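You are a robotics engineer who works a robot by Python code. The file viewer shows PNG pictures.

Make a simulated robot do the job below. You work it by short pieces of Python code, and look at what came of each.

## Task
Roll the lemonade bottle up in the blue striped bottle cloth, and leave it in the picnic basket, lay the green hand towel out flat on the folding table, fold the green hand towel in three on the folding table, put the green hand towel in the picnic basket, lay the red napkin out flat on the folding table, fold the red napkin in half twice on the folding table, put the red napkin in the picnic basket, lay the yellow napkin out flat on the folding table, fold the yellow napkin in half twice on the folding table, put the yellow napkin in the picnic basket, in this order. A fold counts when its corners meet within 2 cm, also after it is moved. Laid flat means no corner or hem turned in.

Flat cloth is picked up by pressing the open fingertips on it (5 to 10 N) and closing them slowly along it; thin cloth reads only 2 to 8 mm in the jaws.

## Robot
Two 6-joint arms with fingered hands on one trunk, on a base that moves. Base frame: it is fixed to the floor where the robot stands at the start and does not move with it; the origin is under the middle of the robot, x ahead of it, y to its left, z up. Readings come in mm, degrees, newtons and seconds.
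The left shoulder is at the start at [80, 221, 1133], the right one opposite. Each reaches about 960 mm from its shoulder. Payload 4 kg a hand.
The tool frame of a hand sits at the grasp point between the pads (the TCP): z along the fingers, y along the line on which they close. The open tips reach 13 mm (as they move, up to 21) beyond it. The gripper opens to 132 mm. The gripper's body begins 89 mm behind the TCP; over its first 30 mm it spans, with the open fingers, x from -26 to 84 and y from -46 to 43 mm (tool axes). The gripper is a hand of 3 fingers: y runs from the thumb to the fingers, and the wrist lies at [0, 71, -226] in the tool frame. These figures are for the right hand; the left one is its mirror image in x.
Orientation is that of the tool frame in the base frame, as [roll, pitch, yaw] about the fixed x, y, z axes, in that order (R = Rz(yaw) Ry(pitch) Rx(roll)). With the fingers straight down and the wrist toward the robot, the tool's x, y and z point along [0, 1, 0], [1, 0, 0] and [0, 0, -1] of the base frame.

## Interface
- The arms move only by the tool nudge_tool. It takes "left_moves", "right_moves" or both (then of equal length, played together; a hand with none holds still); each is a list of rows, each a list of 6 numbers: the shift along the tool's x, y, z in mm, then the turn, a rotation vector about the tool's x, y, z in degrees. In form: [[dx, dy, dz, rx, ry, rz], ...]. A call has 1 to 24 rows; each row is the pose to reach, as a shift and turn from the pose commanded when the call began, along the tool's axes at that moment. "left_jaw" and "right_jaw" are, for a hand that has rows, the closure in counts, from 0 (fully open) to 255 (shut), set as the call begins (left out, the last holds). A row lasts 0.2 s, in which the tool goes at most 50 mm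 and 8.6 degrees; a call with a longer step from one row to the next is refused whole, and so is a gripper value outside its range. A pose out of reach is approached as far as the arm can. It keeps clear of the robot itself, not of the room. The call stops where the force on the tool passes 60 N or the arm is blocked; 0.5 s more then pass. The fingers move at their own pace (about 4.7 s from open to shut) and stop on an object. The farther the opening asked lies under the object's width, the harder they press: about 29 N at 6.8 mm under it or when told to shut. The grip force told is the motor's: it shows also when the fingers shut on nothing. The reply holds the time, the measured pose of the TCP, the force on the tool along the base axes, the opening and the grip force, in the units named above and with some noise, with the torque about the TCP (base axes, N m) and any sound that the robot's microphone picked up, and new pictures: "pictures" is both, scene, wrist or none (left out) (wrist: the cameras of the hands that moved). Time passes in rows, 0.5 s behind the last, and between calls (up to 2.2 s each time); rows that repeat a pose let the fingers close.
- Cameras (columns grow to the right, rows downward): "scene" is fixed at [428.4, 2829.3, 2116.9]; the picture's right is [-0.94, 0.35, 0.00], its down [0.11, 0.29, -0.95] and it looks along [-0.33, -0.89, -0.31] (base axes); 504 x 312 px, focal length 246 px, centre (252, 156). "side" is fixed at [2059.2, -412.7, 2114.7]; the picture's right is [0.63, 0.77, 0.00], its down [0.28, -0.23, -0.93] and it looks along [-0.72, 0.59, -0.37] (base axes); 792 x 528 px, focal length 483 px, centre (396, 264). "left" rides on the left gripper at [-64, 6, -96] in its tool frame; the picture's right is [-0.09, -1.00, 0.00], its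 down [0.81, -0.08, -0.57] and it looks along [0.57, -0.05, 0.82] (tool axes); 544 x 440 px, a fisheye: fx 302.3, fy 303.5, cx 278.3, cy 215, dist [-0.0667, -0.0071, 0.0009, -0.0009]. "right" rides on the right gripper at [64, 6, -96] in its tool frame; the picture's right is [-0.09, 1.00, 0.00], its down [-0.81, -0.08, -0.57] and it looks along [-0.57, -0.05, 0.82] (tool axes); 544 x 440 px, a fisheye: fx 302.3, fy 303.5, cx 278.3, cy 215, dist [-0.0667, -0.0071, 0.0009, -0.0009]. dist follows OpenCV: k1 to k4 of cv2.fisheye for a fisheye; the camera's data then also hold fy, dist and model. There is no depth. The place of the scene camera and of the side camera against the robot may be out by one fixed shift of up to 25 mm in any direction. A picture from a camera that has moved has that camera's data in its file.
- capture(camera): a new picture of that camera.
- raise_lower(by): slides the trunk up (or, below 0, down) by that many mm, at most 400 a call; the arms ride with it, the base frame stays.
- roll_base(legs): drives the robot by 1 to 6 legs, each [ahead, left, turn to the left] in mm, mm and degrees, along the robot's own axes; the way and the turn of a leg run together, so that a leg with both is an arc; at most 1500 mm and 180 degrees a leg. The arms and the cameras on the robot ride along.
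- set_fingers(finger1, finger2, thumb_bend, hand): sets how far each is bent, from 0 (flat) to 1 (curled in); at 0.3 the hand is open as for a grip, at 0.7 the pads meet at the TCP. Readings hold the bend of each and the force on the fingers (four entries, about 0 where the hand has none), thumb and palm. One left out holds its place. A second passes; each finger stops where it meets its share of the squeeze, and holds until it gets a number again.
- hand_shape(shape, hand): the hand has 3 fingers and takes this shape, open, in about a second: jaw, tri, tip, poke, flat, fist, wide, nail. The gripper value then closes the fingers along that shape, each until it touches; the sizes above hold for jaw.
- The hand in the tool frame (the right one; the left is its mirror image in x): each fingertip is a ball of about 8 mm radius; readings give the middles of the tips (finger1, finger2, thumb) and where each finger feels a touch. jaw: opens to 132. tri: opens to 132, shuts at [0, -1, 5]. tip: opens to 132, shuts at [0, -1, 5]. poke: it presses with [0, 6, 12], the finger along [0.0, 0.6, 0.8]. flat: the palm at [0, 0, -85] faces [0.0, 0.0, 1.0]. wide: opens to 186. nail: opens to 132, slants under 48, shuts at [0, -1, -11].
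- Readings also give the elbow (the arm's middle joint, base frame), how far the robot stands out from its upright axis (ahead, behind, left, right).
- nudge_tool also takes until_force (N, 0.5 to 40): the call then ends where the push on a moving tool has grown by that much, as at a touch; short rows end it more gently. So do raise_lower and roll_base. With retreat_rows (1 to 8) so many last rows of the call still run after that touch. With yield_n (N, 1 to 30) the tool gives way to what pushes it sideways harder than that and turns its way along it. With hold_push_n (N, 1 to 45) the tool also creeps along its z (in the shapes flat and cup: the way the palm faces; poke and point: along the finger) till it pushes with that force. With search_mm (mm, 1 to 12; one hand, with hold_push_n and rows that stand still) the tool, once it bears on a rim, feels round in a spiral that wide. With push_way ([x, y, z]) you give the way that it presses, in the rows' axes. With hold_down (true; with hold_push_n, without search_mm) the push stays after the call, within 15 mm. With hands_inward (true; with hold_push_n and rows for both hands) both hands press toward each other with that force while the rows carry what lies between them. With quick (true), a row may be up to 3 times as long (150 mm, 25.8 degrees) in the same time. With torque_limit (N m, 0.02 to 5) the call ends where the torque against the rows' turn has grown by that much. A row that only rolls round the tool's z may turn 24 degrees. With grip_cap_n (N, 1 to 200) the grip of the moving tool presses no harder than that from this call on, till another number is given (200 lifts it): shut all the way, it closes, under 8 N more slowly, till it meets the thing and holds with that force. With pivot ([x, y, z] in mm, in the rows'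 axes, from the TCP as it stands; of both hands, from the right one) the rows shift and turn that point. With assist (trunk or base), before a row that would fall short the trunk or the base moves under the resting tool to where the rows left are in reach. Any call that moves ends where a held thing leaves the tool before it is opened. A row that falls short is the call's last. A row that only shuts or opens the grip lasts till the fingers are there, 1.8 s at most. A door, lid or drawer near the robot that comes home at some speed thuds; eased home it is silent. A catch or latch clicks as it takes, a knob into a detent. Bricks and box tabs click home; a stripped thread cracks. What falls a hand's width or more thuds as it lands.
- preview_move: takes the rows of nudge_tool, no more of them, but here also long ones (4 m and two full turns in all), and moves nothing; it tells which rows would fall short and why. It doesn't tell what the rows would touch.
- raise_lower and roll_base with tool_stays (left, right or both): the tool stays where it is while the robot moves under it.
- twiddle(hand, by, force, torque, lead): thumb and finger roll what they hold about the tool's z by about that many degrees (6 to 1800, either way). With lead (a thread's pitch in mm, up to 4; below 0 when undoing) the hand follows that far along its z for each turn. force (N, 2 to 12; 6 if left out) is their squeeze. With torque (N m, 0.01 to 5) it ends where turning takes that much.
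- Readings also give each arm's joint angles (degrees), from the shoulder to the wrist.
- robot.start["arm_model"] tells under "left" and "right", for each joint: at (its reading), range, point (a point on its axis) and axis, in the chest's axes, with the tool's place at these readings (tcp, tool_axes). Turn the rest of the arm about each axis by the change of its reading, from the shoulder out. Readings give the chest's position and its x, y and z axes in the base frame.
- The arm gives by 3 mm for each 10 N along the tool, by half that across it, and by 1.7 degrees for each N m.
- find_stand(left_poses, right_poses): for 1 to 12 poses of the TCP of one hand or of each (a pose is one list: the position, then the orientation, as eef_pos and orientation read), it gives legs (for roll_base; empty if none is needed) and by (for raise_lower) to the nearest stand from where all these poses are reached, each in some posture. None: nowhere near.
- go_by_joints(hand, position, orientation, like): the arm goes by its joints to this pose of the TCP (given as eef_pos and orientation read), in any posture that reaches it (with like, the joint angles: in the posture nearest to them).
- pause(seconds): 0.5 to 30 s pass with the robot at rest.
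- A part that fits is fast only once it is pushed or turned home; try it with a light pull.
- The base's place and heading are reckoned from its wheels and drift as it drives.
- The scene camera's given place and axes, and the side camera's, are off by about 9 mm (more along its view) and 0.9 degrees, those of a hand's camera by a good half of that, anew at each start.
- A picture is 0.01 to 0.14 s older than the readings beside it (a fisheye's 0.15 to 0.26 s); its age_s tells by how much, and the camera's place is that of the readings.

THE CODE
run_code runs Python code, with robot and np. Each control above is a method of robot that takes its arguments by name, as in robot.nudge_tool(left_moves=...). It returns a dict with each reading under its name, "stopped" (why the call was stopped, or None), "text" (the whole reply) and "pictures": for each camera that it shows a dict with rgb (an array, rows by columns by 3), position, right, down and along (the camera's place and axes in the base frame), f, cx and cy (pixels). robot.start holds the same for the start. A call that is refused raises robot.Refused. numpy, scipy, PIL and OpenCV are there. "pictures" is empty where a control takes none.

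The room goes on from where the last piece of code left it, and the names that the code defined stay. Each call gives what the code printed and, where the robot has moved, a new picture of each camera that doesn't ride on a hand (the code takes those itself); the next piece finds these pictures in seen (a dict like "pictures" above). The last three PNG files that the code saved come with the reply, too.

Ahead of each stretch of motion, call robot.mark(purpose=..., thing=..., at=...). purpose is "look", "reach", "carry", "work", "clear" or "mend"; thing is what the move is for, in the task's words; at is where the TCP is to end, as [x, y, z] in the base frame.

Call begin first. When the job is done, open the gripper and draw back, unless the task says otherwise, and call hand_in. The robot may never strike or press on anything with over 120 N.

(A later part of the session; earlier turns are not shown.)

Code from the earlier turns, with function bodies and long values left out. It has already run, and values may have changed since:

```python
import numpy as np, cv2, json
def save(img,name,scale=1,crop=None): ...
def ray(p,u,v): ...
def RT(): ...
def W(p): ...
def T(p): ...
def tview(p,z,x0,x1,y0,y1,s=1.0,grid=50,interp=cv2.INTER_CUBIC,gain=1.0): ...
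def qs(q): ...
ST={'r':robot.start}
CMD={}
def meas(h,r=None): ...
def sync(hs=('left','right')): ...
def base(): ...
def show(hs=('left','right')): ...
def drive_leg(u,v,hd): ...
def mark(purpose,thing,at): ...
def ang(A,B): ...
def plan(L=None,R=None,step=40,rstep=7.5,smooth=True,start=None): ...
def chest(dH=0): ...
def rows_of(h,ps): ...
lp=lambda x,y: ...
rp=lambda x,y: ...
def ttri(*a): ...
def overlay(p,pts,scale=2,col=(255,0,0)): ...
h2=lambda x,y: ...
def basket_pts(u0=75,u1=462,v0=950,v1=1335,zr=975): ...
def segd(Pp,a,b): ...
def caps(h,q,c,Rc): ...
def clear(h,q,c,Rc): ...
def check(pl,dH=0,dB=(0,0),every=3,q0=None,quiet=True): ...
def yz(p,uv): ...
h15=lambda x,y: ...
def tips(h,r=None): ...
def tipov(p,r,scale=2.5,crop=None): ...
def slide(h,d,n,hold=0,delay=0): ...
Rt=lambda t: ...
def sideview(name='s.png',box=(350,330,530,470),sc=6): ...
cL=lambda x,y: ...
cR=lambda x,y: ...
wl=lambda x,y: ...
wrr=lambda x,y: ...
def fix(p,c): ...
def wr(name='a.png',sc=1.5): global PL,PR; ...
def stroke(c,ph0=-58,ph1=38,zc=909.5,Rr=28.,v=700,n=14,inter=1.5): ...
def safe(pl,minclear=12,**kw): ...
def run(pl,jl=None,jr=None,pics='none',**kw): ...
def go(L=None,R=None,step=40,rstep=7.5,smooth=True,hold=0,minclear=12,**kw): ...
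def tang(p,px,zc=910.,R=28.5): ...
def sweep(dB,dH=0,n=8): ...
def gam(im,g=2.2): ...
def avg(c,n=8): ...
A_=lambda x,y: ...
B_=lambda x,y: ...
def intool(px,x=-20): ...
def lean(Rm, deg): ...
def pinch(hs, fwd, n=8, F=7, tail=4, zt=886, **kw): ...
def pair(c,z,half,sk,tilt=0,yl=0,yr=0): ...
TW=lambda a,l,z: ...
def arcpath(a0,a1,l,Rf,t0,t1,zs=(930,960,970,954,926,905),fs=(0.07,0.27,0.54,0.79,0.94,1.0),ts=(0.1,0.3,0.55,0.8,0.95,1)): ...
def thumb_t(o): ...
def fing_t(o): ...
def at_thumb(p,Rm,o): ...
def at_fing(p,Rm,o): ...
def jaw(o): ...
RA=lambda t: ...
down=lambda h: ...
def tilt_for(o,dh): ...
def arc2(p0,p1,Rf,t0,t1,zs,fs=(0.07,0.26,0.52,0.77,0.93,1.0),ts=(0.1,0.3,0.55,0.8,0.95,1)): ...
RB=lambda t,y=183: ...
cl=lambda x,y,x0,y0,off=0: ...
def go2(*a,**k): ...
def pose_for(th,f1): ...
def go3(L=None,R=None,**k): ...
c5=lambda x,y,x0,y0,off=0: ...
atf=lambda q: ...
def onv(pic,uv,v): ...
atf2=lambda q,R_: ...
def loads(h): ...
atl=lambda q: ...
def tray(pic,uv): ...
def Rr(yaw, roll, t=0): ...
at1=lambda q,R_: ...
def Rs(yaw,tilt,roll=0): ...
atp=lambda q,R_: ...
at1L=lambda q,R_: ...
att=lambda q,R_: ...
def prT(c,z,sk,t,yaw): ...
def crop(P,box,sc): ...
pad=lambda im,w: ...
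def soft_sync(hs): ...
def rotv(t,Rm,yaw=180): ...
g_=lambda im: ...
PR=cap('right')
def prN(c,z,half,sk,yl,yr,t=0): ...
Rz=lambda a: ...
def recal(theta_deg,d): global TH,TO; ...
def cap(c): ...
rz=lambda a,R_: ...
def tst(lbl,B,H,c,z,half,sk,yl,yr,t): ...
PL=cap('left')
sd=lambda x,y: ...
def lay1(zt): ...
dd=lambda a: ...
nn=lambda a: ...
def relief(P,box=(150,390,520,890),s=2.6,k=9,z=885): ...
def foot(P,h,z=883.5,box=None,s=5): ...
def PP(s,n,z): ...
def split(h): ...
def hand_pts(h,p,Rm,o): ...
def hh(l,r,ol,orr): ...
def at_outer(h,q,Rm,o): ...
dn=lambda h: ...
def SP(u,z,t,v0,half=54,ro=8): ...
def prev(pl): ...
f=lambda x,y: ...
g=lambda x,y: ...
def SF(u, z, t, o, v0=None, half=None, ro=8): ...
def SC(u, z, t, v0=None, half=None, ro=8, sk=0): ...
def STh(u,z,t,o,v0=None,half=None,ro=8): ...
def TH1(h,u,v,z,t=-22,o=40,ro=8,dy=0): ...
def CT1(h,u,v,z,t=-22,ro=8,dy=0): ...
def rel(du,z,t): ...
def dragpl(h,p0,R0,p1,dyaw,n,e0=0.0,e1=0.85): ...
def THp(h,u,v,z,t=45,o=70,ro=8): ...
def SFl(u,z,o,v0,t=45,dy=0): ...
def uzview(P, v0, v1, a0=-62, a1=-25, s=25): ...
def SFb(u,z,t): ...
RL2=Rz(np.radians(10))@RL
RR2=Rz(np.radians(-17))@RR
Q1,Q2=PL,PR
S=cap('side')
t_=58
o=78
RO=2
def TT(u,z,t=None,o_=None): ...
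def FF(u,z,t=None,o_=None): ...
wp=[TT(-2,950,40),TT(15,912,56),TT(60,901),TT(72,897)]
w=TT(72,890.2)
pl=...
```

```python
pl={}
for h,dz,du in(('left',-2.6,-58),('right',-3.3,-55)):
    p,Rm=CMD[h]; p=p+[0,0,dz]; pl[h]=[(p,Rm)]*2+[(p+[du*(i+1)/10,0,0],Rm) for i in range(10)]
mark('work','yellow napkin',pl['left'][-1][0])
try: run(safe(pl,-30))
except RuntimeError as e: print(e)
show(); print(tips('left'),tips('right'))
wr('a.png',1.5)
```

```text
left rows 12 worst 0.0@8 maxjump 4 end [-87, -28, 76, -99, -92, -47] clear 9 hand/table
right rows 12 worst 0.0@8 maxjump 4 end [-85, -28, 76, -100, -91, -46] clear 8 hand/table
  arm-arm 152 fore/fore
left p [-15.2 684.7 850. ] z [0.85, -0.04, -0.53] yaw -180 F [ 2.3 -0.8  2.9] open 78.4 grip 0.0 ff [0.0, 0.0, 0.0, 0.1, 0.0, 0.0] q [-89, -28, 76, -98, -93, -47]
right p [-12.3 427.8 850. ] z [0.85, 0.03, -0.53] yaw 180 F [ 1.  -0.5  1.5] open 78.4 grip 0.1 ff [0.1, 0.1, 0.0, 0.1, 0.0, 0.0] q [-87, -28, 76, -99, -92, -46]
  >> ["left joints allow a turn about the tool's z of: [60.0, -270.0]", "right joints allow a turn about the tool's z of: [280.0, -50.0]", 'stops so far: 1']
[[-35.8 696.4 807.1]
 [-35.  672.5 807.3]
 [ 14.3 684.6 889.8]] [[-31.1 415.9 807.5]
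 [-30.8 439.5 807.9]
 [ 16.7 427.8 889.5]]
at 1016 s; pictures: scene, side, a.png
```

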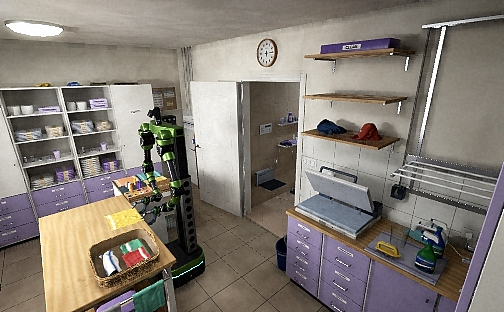

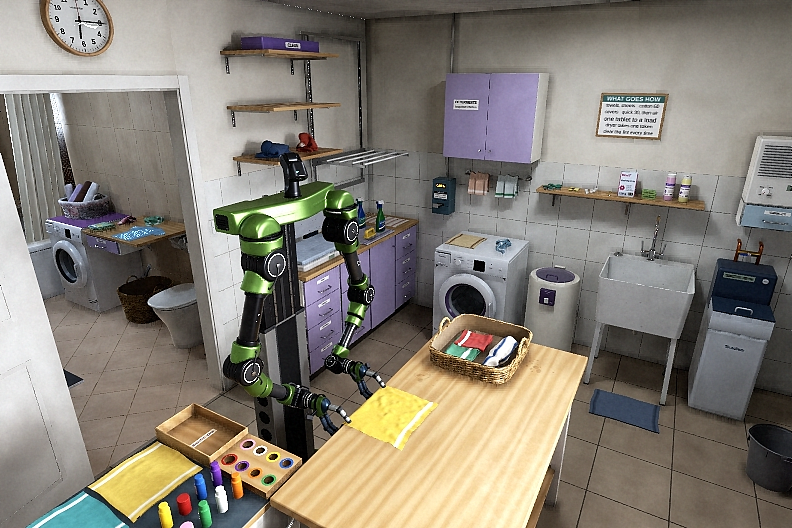

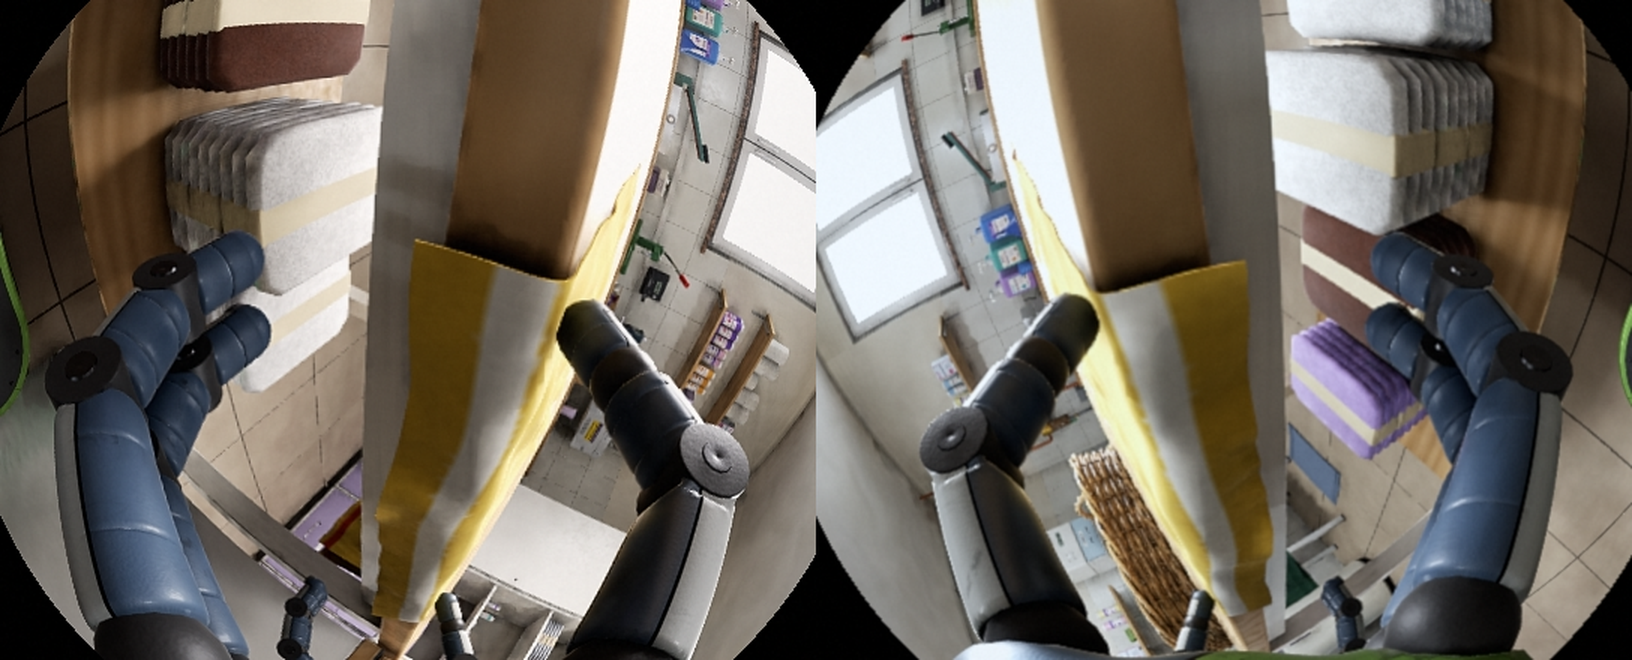

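```python
print('left corner',ttri((PL,f(415,239)),(PR,g(1272,603))),'right corner',ttri((PL,f(372,613)),(PR,g(1246,261))))
for P,px in((PL,f(415,239)),(PR,g(1246,261))):
    o_,d_=ray(P,*px); o_=T(o_); d_=np.array(d_)@RT(); print([np.round(o_+d_*(uu-o_[0])/d_[0],1).tolist() for uu in(-4,-8,-12,-16)])
save(np.vstack([uzview(PL,-25,0,-36,1),uzview(PR,0,25,-36,1)]),'a.png')
```

```text
left corner (array([-12.7, 704.4, 846.1]), array([0.7, 0.7])) right corner (array([-18.6, 408.9, 849.4]), array([1.2, 1.2]))
[[-4.0, 699.7, 842.0], [-8.0, 702.0, 844.3], [-12.0, 704.3, 846.5], [-16.0, 706.6, 848.7]]
[[-4.0, 419.1, 839.5], [-8.0, 416.4, 841.8], [-12.0, 413.7, 844.1], [-16.0, 411.1, 846.5]]
at 1016 s; pictures: a.png
```

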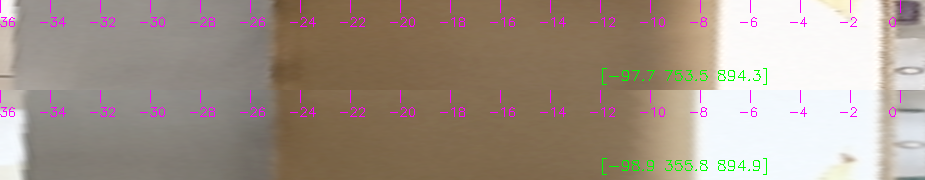

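```python
A=[FF(-33,817),FF(-15,818.5),FF(5,821)]
mark('reach','yellow napkin',FF(-29,880,48,0)[0][0])
go([w[0] for w in A],[w[1] for w in A],step=[6,10,10],minclear=-30)
rows=[FF(u,z,t,o_) for u,z,t,o_ in[(6,828,58,74),(6,834,58,69),(5,838,58,63),(-3,839,58,58),(-11,840.5,58,52),(-13,847,58,47),(-16,854,57,46),(-20,861,56,46),(-24,868,55,46),(-27,874,54,46),(-28,878,53,46)]]
pl={'left':[r[0] for r in rows],'right':[r[1] for r in rows]}
try: run(safe(pl,-30),jl=jaw(46),jr=jaw(46))
except RuntimeError as e: print(e)
show(); print(tips('left'),tips('right'))
wr('a.png',1.5)
```

```text
left rows 6 worst 0.0@2 maxjump 7 end [-63, -28, 79, -115, -74, -45] clear 31 hand/table
right rows 6 worst 0.0@4 maxjump 7 end [-62, -29, 80, -116, -73, -44] clear 31 hand/table
  arm-arm 152 fore/fore
left rows 11 worst 0.0@5 maxjump 6 end [-83, -36, 96, -97, -84, -58] clear 34 hand/table
right rows 11 worst 0.0@5 maxjump 6 end [-83, -36, 96, -97, -84, -58] clear 34 hand/table
  arm-arm 152 fore/fore
left p [-14.8 684.6 906.1] z [0.8, -0.04, -0.6] yaw 180 F [ 1.1 -0.6  1.4] open 46.4 grip 0.1 ff [0.0, 0.1, 0.0, 0.1, 0.1, 0.0] q [-84, -36, 96, -96, -85, -58]
right p [-14.8 428.4 905.4] z [0.8, 0.03, -0.6] yaw -180 F [ 0.3 -0.5 -1.8] open 46.2 grip 0.1 ff [0.0, 0.1, 0.0, 0.0, 0.0, 0.0] q [-84, -36, 96, -96, -85, -58]
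  >> ["left joints allow a turn about the tool's z of: [50.0, -280.0]", "right joints allow a turn about the tool's z of: [280.0, -50.0]", 'stops so far: 1']
[[-28.7 696.  877.3]
 [-30.1 673.1 878.3]
 [  8.2 684.1 929.8]] [[-29.4 417.1 877. ]
 [-29.4 440.6 878.1]
 [  7.6 428.6 928.7]]
at 1021 s; pictures: scene, side, a.png
```

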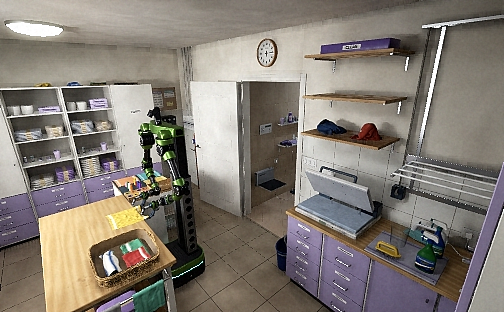

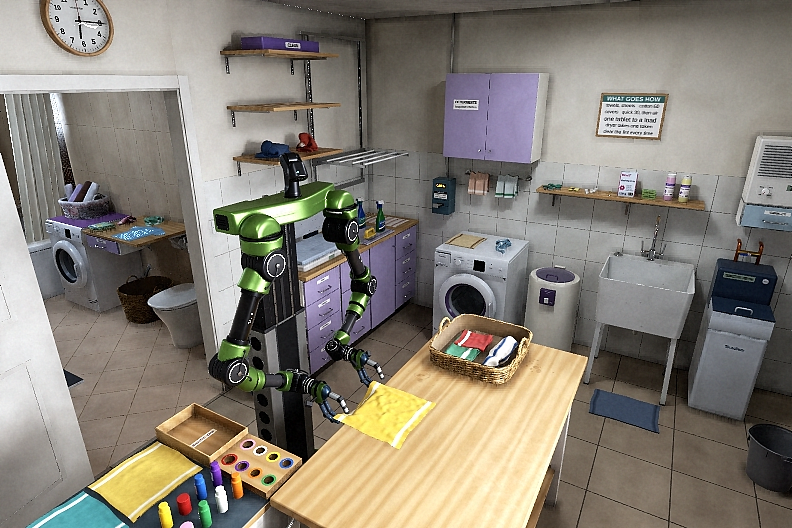

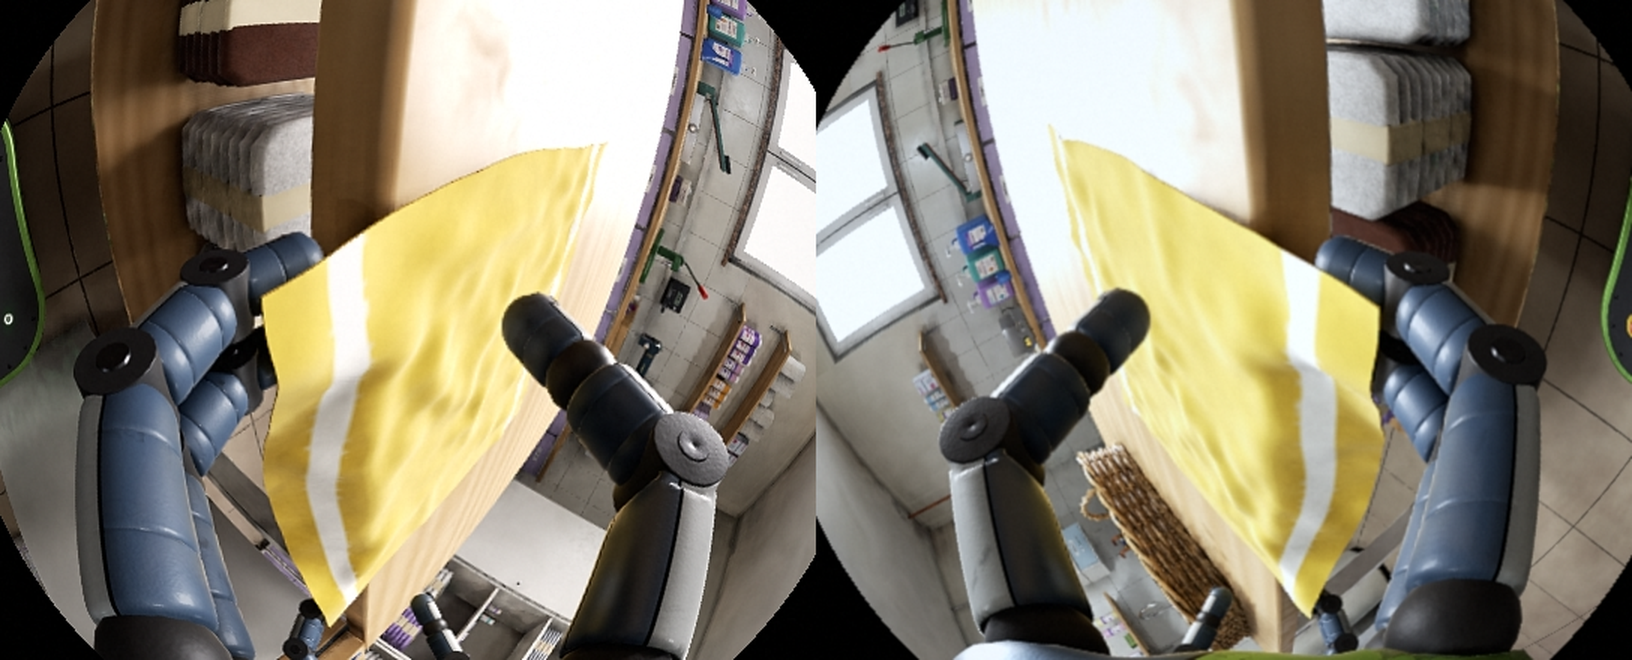

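```python
cL=ttri((PL,f(263,295)),(PR,g(1314,617))); cR=ttri((PL,f(333,626)),(PR,g(1379,307))); print(cL,cR)
n=8; rows=[]
for i in range(n+4):
    s=min(1,(i+1)/n); rows.append(FF(-28,878+3*s,53-8*s,max(-5,46-5.7*(i+1)+2)))
pl={'left':[r[0] for r in rows],'right':[r[1] for r in rows]}
try: run(safe(pl,-30),jl=255,jr=255)
except RuntimeError as e: print(e)
show(); print(tips('left'),tips('right'))
wr('a.png',1.5)
S=cap('side'); S['rgb']=avg('side')
save(tview(S,884,-60,320,370,750,s=2),'b.png')
```

```text
(array([-47.5, 697.1, 886.5]), array([1.1, 1.1])) (array([-49.1, 414.2, 891.7]), array([2.1, 2.1]))
left rows 12 worst 0.0@9 maxjump 2 end [-84, -37, 99, -89, -81, -61] clear 88 hand/table
right rows 12 worst 0.0@9 maxjump 2 end [-83, -38, 99, -89, -80, -60] clear 88 hand/table
  arm-arm 152 fore/fore
left p [-29.1 684.6 888.5] z [0.71, -0.03, -0.71] yaw 180 F [ 1.8 -0.1  1.5] open 0.0 grip 13.6 ff [0.0, 0.0, 0.0, 0.1, 0.0, 0.0] q [-85, -37, 99, -89, -82, -61]
right p [-29.3 428.4 888.3] z [0.71, 0.03, -0.7] yaw 180 F [ 0.6 -0.6 -1.7] open 0.0 grip 14.1 ff [0.1, 0.0, 0.0, 0.1, 0.0, 0.1] q [-85, -38, 99, -89, -82, -60]
  >> ["left joints allow a turn about the tool's z of: [50.0, -280.0]", "right joints allow a turn about the tool's z of: [290.0, -40.0]", 'stops so far: 1']
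[[-26.  696.4 882.7]
 [-27.3 672.5 882.4]
 [-21.  683.8 889.6]] [[-28.1 416.8 880.5]
 [-29.1 440.5 881. ]
 [-22.6 428.8 888. ]]
at 1024 s; pictures: scene, side, a.png, b.png
```

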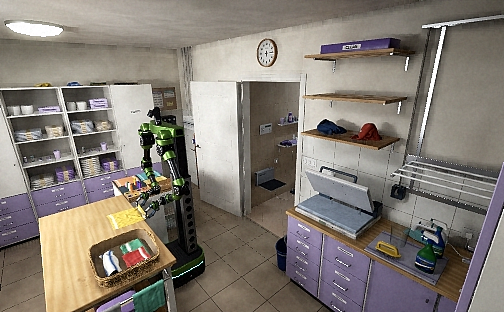

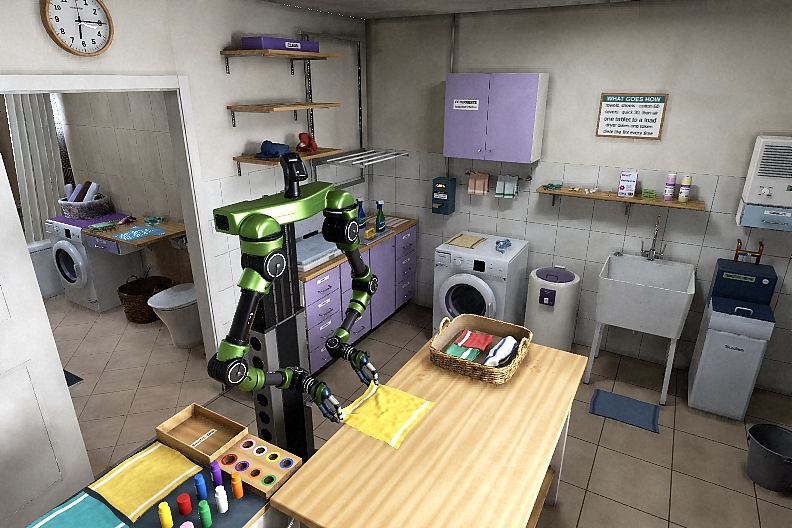

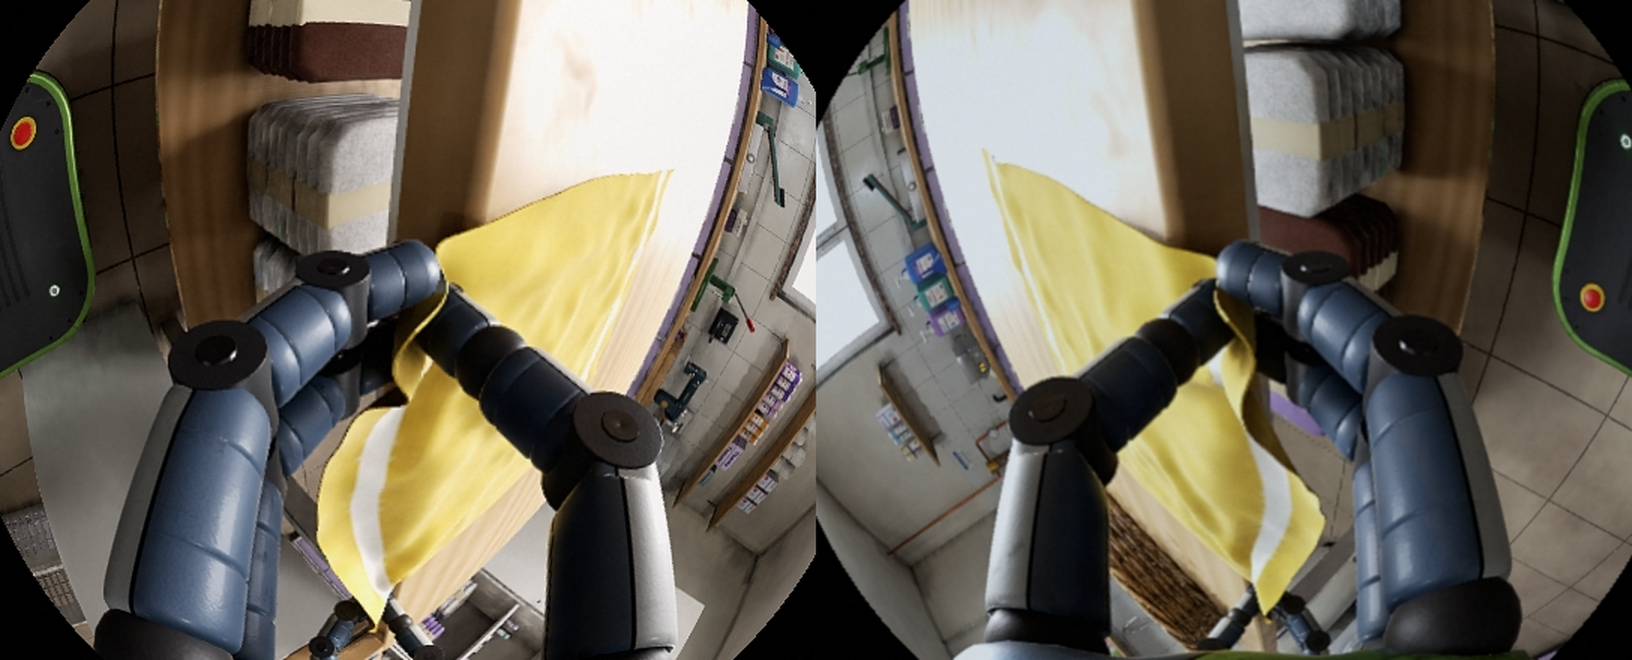

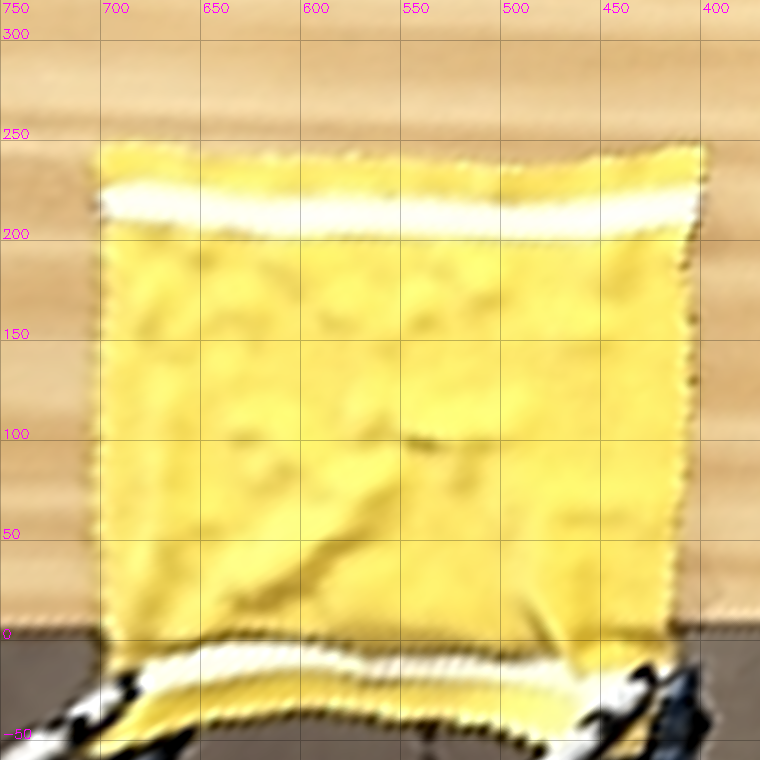

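```python
def CC(u,z,t,v0,half,sk=0,ro=3): return SC(u,z,t,v0,half,ro,sk)
wp=[CC(-20,902,44,556,130),CC(-5,935,36,555,132),CC(26,979,22,554,132),CC(88,1005,1,552.5,132),CC(148,981,-17,551.5,132,ro=5),CC(184,941,-26,551,132,ro=6)]
pl=plan([w[0] for w in wp],[w[1] for w in wp],step=16,rstep=6)
safe(pl,-30)
mark('work','yellow napkin',wp[-1][0][0])
try: run(pl)
except RuntimeError as e: print(e)
show(); wr('a.png',1.5)
save(np.hstack([tview(PL,884,60,280,560,760,s=3.4,grid=20),tview(PR,884,60,280,350,550,s=3.4,grid=20)]),'b.png')
print(T(PL['position']),T(PR['position']))
```

```text
left rows 19 worst 0.0@0 maxjump 16 end [-9, 14, 84, 2, -84, -168] clear 96 hand/table
right rows 19 worst 0.0@0 maxjump 17 end [-7, 14, 85, 3, -85, -170] clear 95 hand/table
  arm-arm 163 fore/fore
left p [184.7 683.9 946.7] z [-0.44, -0.11, -0.89] yaw 180 F [-1.5  1.  -0.2] open 0.0 grip 14.2 ff [0.0, 0.0, 0.1, 0.0, 0.0, 0.1] q [-9, 14, 86, 2, -85, -168]
right p [185.1 418.1 946.5] z [-0.43, 0.1, -0.9] yaw -180 F [-0.7  1.   1.2] open 0.0 grip 14.2 ff [0.0, 0.0, 0.0, 0.0, 0.0, 0.0] q [-7, 13, 87, 3, -85, -170]
  >> ["left joints allow a turn about the tool's z of: [0.0, -80.0]", "right joints allow a turn about the tool's z of: [80.0, 0.0]", 'stops so far: 1']
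[ 218.9  758.9 1026.5] [ 219.5  339.5 1031.3]
at 1029 s; pictures: scene, side, a.png, b.png
```

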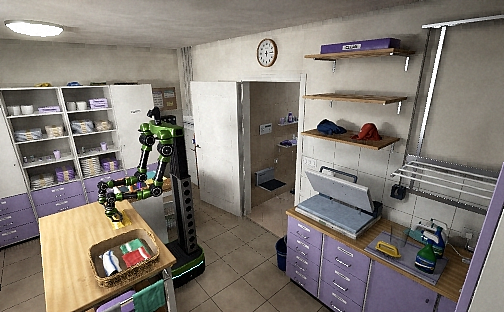

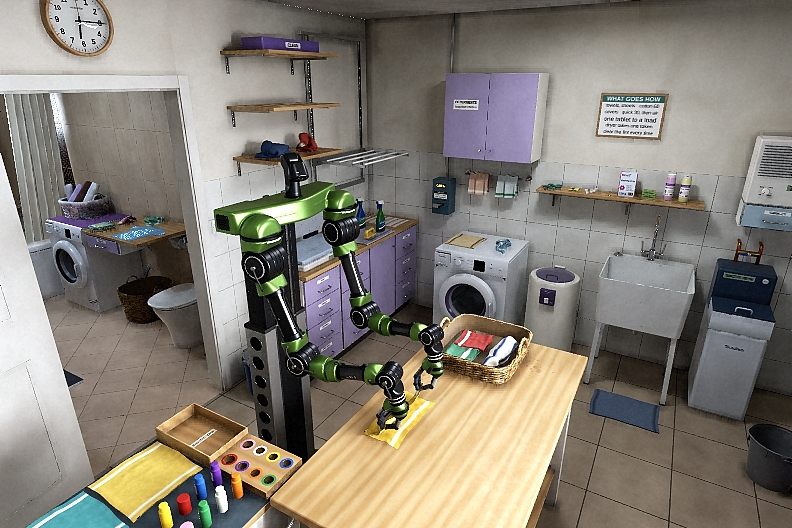

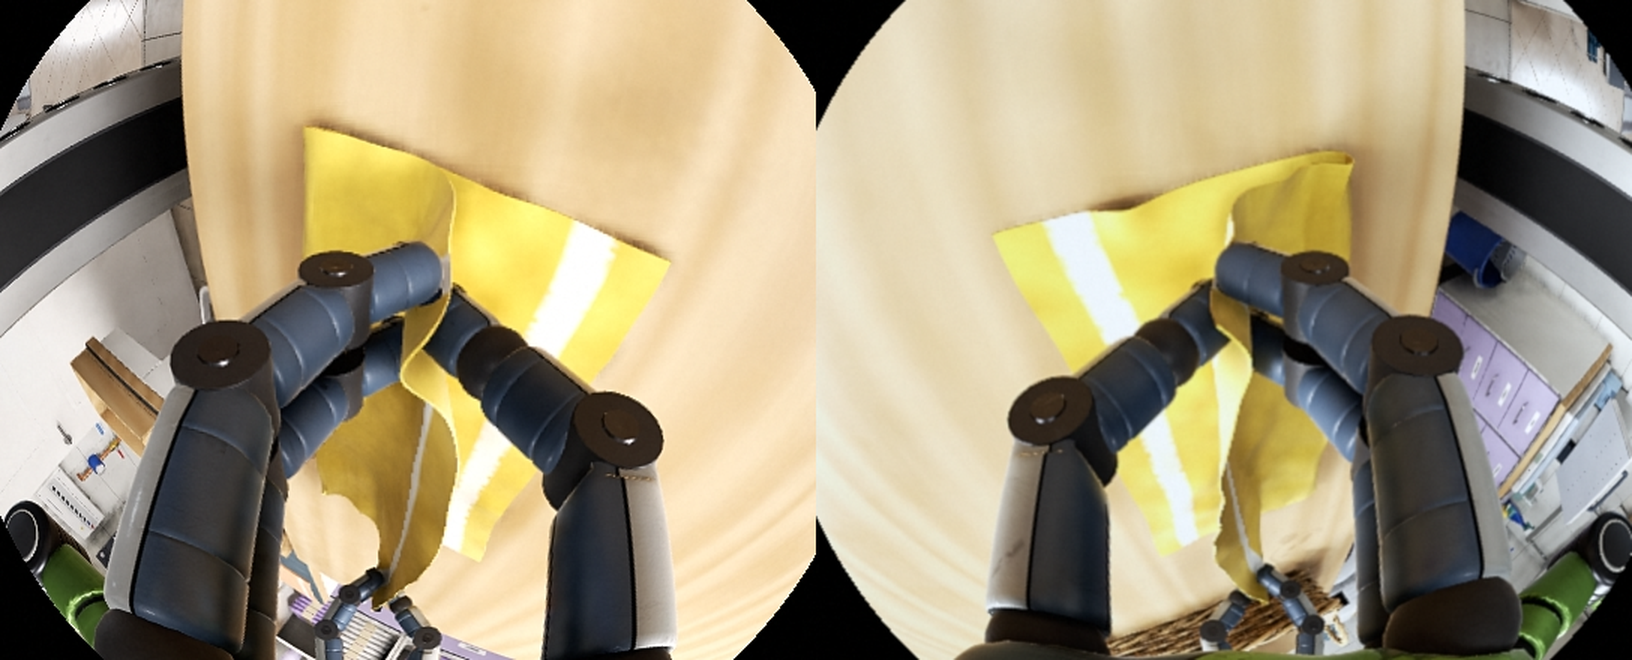

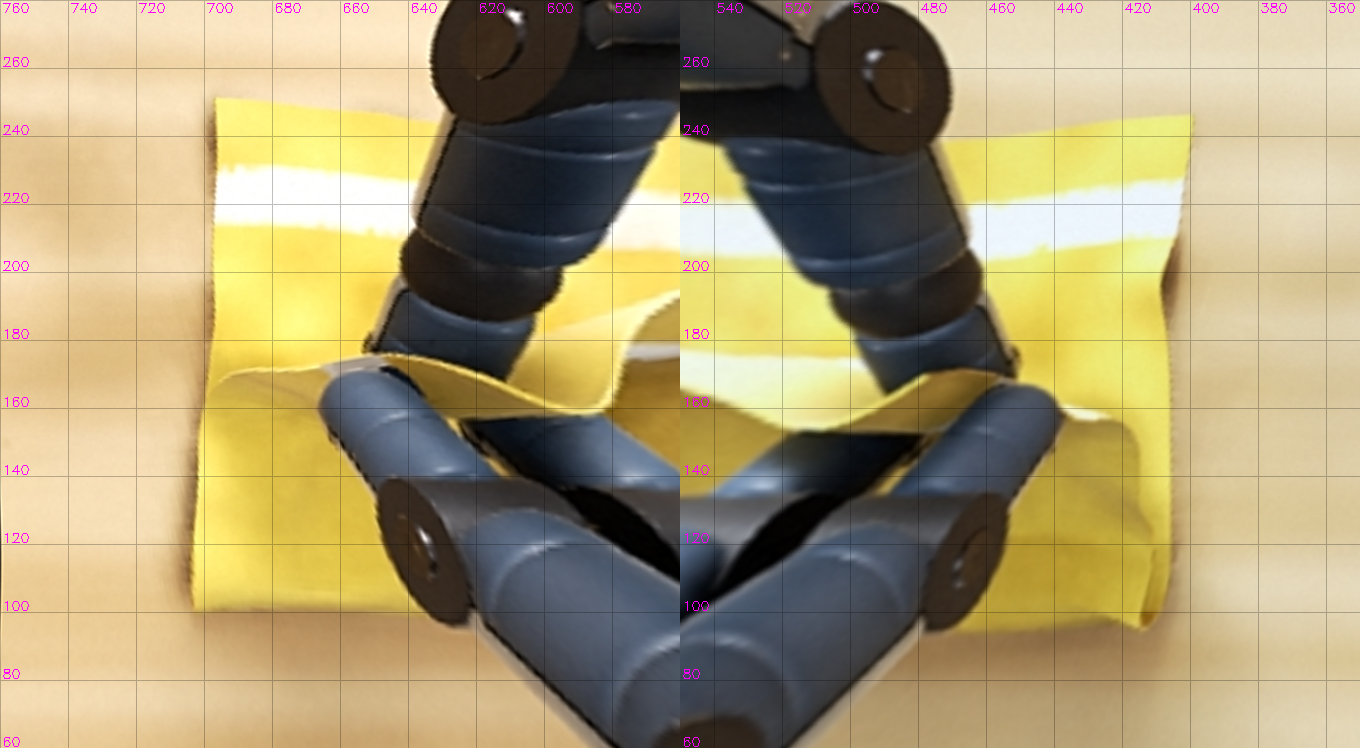

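```python
wp=[CC(199,922,-28,550.3,133,-0.8,ro=6),CC(208,906,-30,549.8,133,-1.1,ro=6)]
pl=plan([w[0] for w in wp],[w[1] for w in wp],step=7,rstep=3)
safe(pl,-14)
mark('work','yellow napkin',wp[-1][0][0])
try: run(pl)
except RuntimeError as e: print(e)
show(); wr('a.png',1.5)
save(np.hstack([tview(PL,884,60,280,560,760,s=3.4,grid=20),tview(PR,884,60,280,350,550,s=3.4,grid=20)]),'b.png')
```

```text
left rows 7 worst 0.0@3 maxjump 3 end [-8, 22, 68, 3, -79, -170] clear 79 hand/table
right rows 7 worst 0.0@5 maxjump 3 end [-6, 20, 70, 3, -80, -170] clear 79 hand/table
  arm-arm 193 fore/fore
left p [212.6 683.1 911.7] z [-0.49, -0.1, -0.86] yaw 179 F [-1.9  0.9 -0.7] open 0.0 grip 13.7 ff [0.0, 0.1, 0.0, 0.0, 0.1, 0.1] q [-8, 21, 70, 3, -79, -170]
right p [207.4 415.7 911. ] z [-0.49, 0.11, -0.86] yaw 179 F [-0.5  2.1  1.6] open 0.0 grip 14.3 ff [0.1, 0.1, 0.0, 0.1, 0.0, 0.0] q [-6, 19, 72, 3, -80, -170]
  >> ["left joints allow a turn about the tool's z of: [0.0, -90.0]", "right joints allow a turn about the tool's z of: [100.0, 0.0]", 'stops so far: 1']
at 1031 s; pictures: scene, side, a.png, b.png
```

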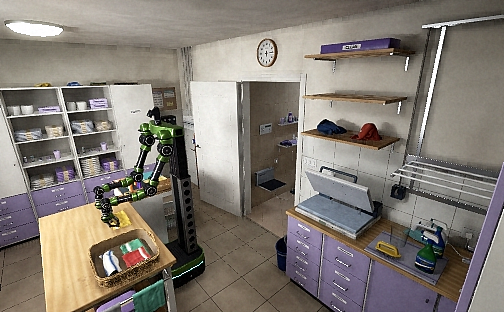

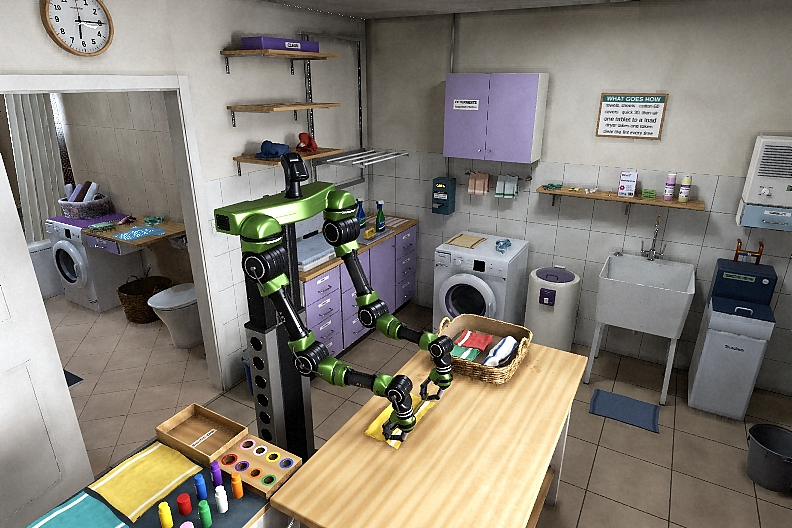

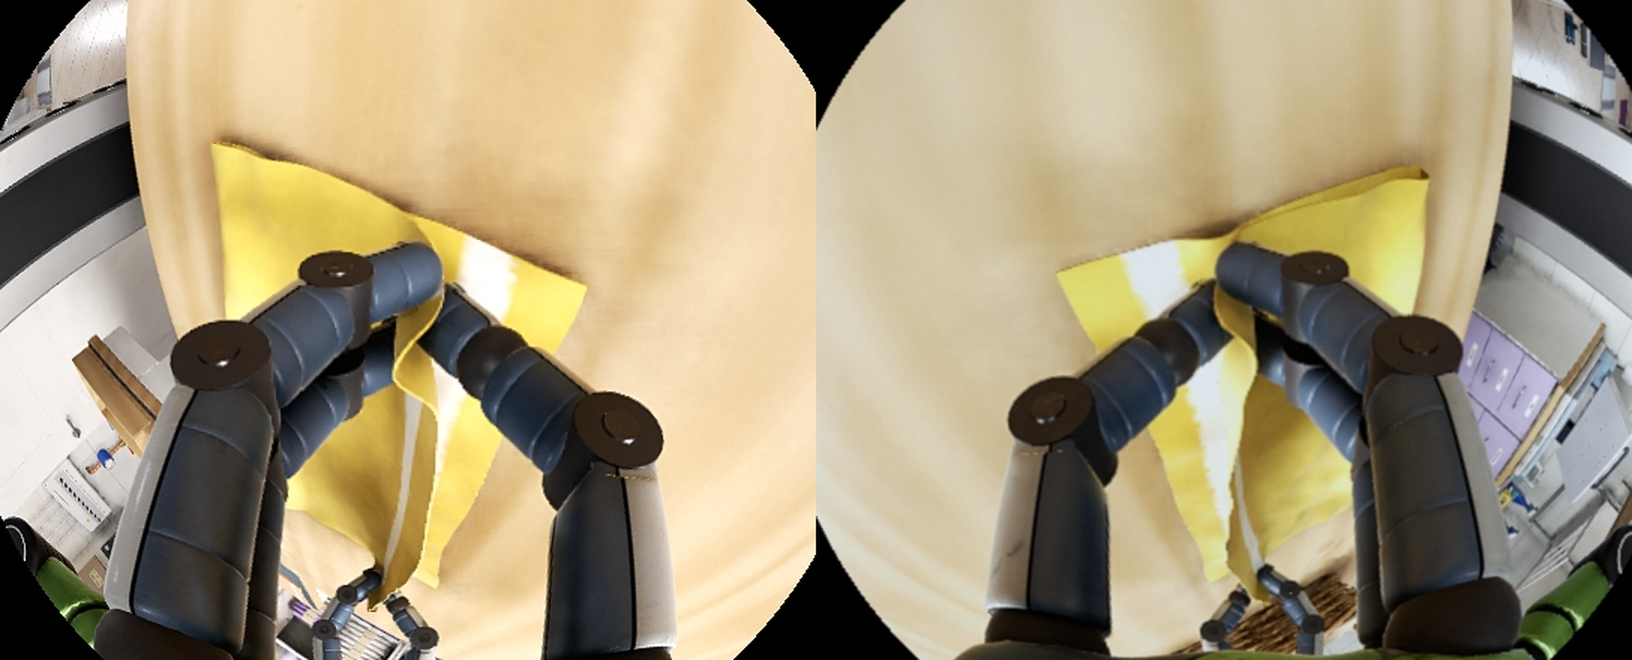

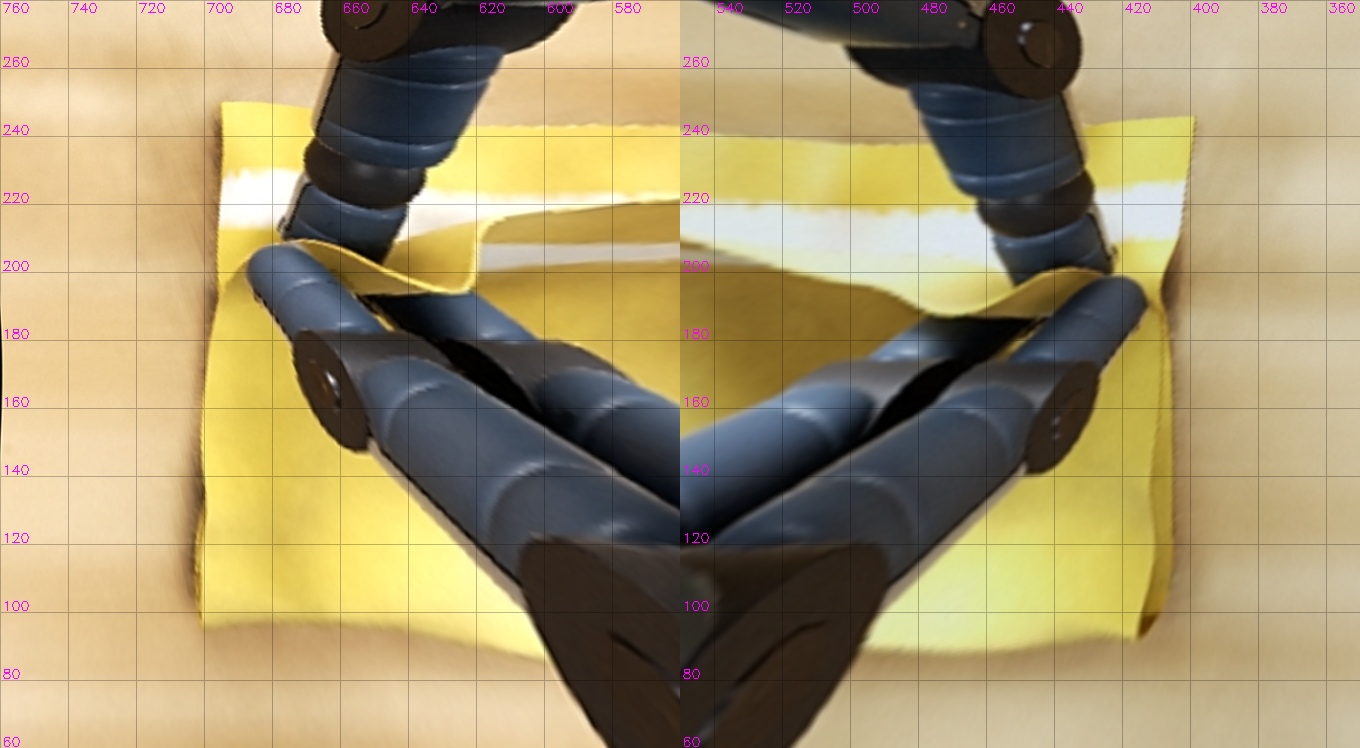

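```python
def rel(du,z,t):
    return [TH1('left',210.5+du,682.8,z,t,40,6,-1.1),TH1('right',205.5+du,416.8,z,t,40,6,-1.1)]
wp=[rel(27,902,-29),rel(49,904,-24),rel(52,940,-12)]
pl={h:[(CMD[h][0]+(wp[0][i][0]-CMD[h][0])*(k+1)/7,wp[0][i][1]) for k in range(7)] for i,h in enumerate(('left','right'))}
mark('clear','yellow napkin',wp[-1][0][0])
try: run(safe(pl,-14),jl=jaw(40),jr=jaw(40))
except RuntimeError as e: print(e)
go([w[0] for w in wp[1:]],[w[1] for w in wp[1:]],step=[6,12],minclear=-14)
show(); wr('a.png',1.5)
save(np.hstack([tview(PL,885,60,280,560,760,s=3.4,grid=20),tview(PR,885,60,280,350,550,s=3.4,grid=20)]),'b.png')
S=cap('side'); S['rgb']=avg('side')
save(tview(S,885,40,320,370,750,s=2.4),'c.png')
```

```text
left rows 7 worst 0.0@1 maxjump 1 end [-8, 21, 71, 3, -80, -170] clear 82 hand/table
right rows 7 worst 0.0@1 maxjump 1 end [-6, 19, 73, 3, -81, -170] clear 82 hand/table
  arm-arm 194 fore/fore
left rows 6 worst 0.0@5 maxjump 7 end [-9, 13, 88, 1, -72, -169] clear 91 hand/table
right rows 6 worst 0.0@5 maxjump 6 end [-7, 12, 90, 1, -73, -169] clear 91 hand/table
  arm-arm 194 fore/fore
left p [234.7 683.6 950.6] z [-0.21, -0.1, -0.97] yaw 179 F [-0.8  0.9  0.3] open 41.0 grip 0.1 ff [0.1, 0.0, 0.1, 0.1, 0.0, 0.1] q [-9, 12, 89, 1, -72, -169]
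right p [230.  416.9 950.9] z [-0.2, 0.11, -0.97] yaw 179 F [0.2 0.6 0. ] open 39.4 grip 0.1 ff [0.0, 0.1, 0.0, 0.0, 0.0, 0.0] q [-7, 11, 90, 1, -73, -169]
  >> ["left joints allow a turn about the tool's z of: [0.0, -100.0]", "right joints allow a turn about the tool's z of: [90.0, 0.0]", 'stops so far: 1']
at 1035 s; pictures: scene, side, a.png, b.png, c.png
```

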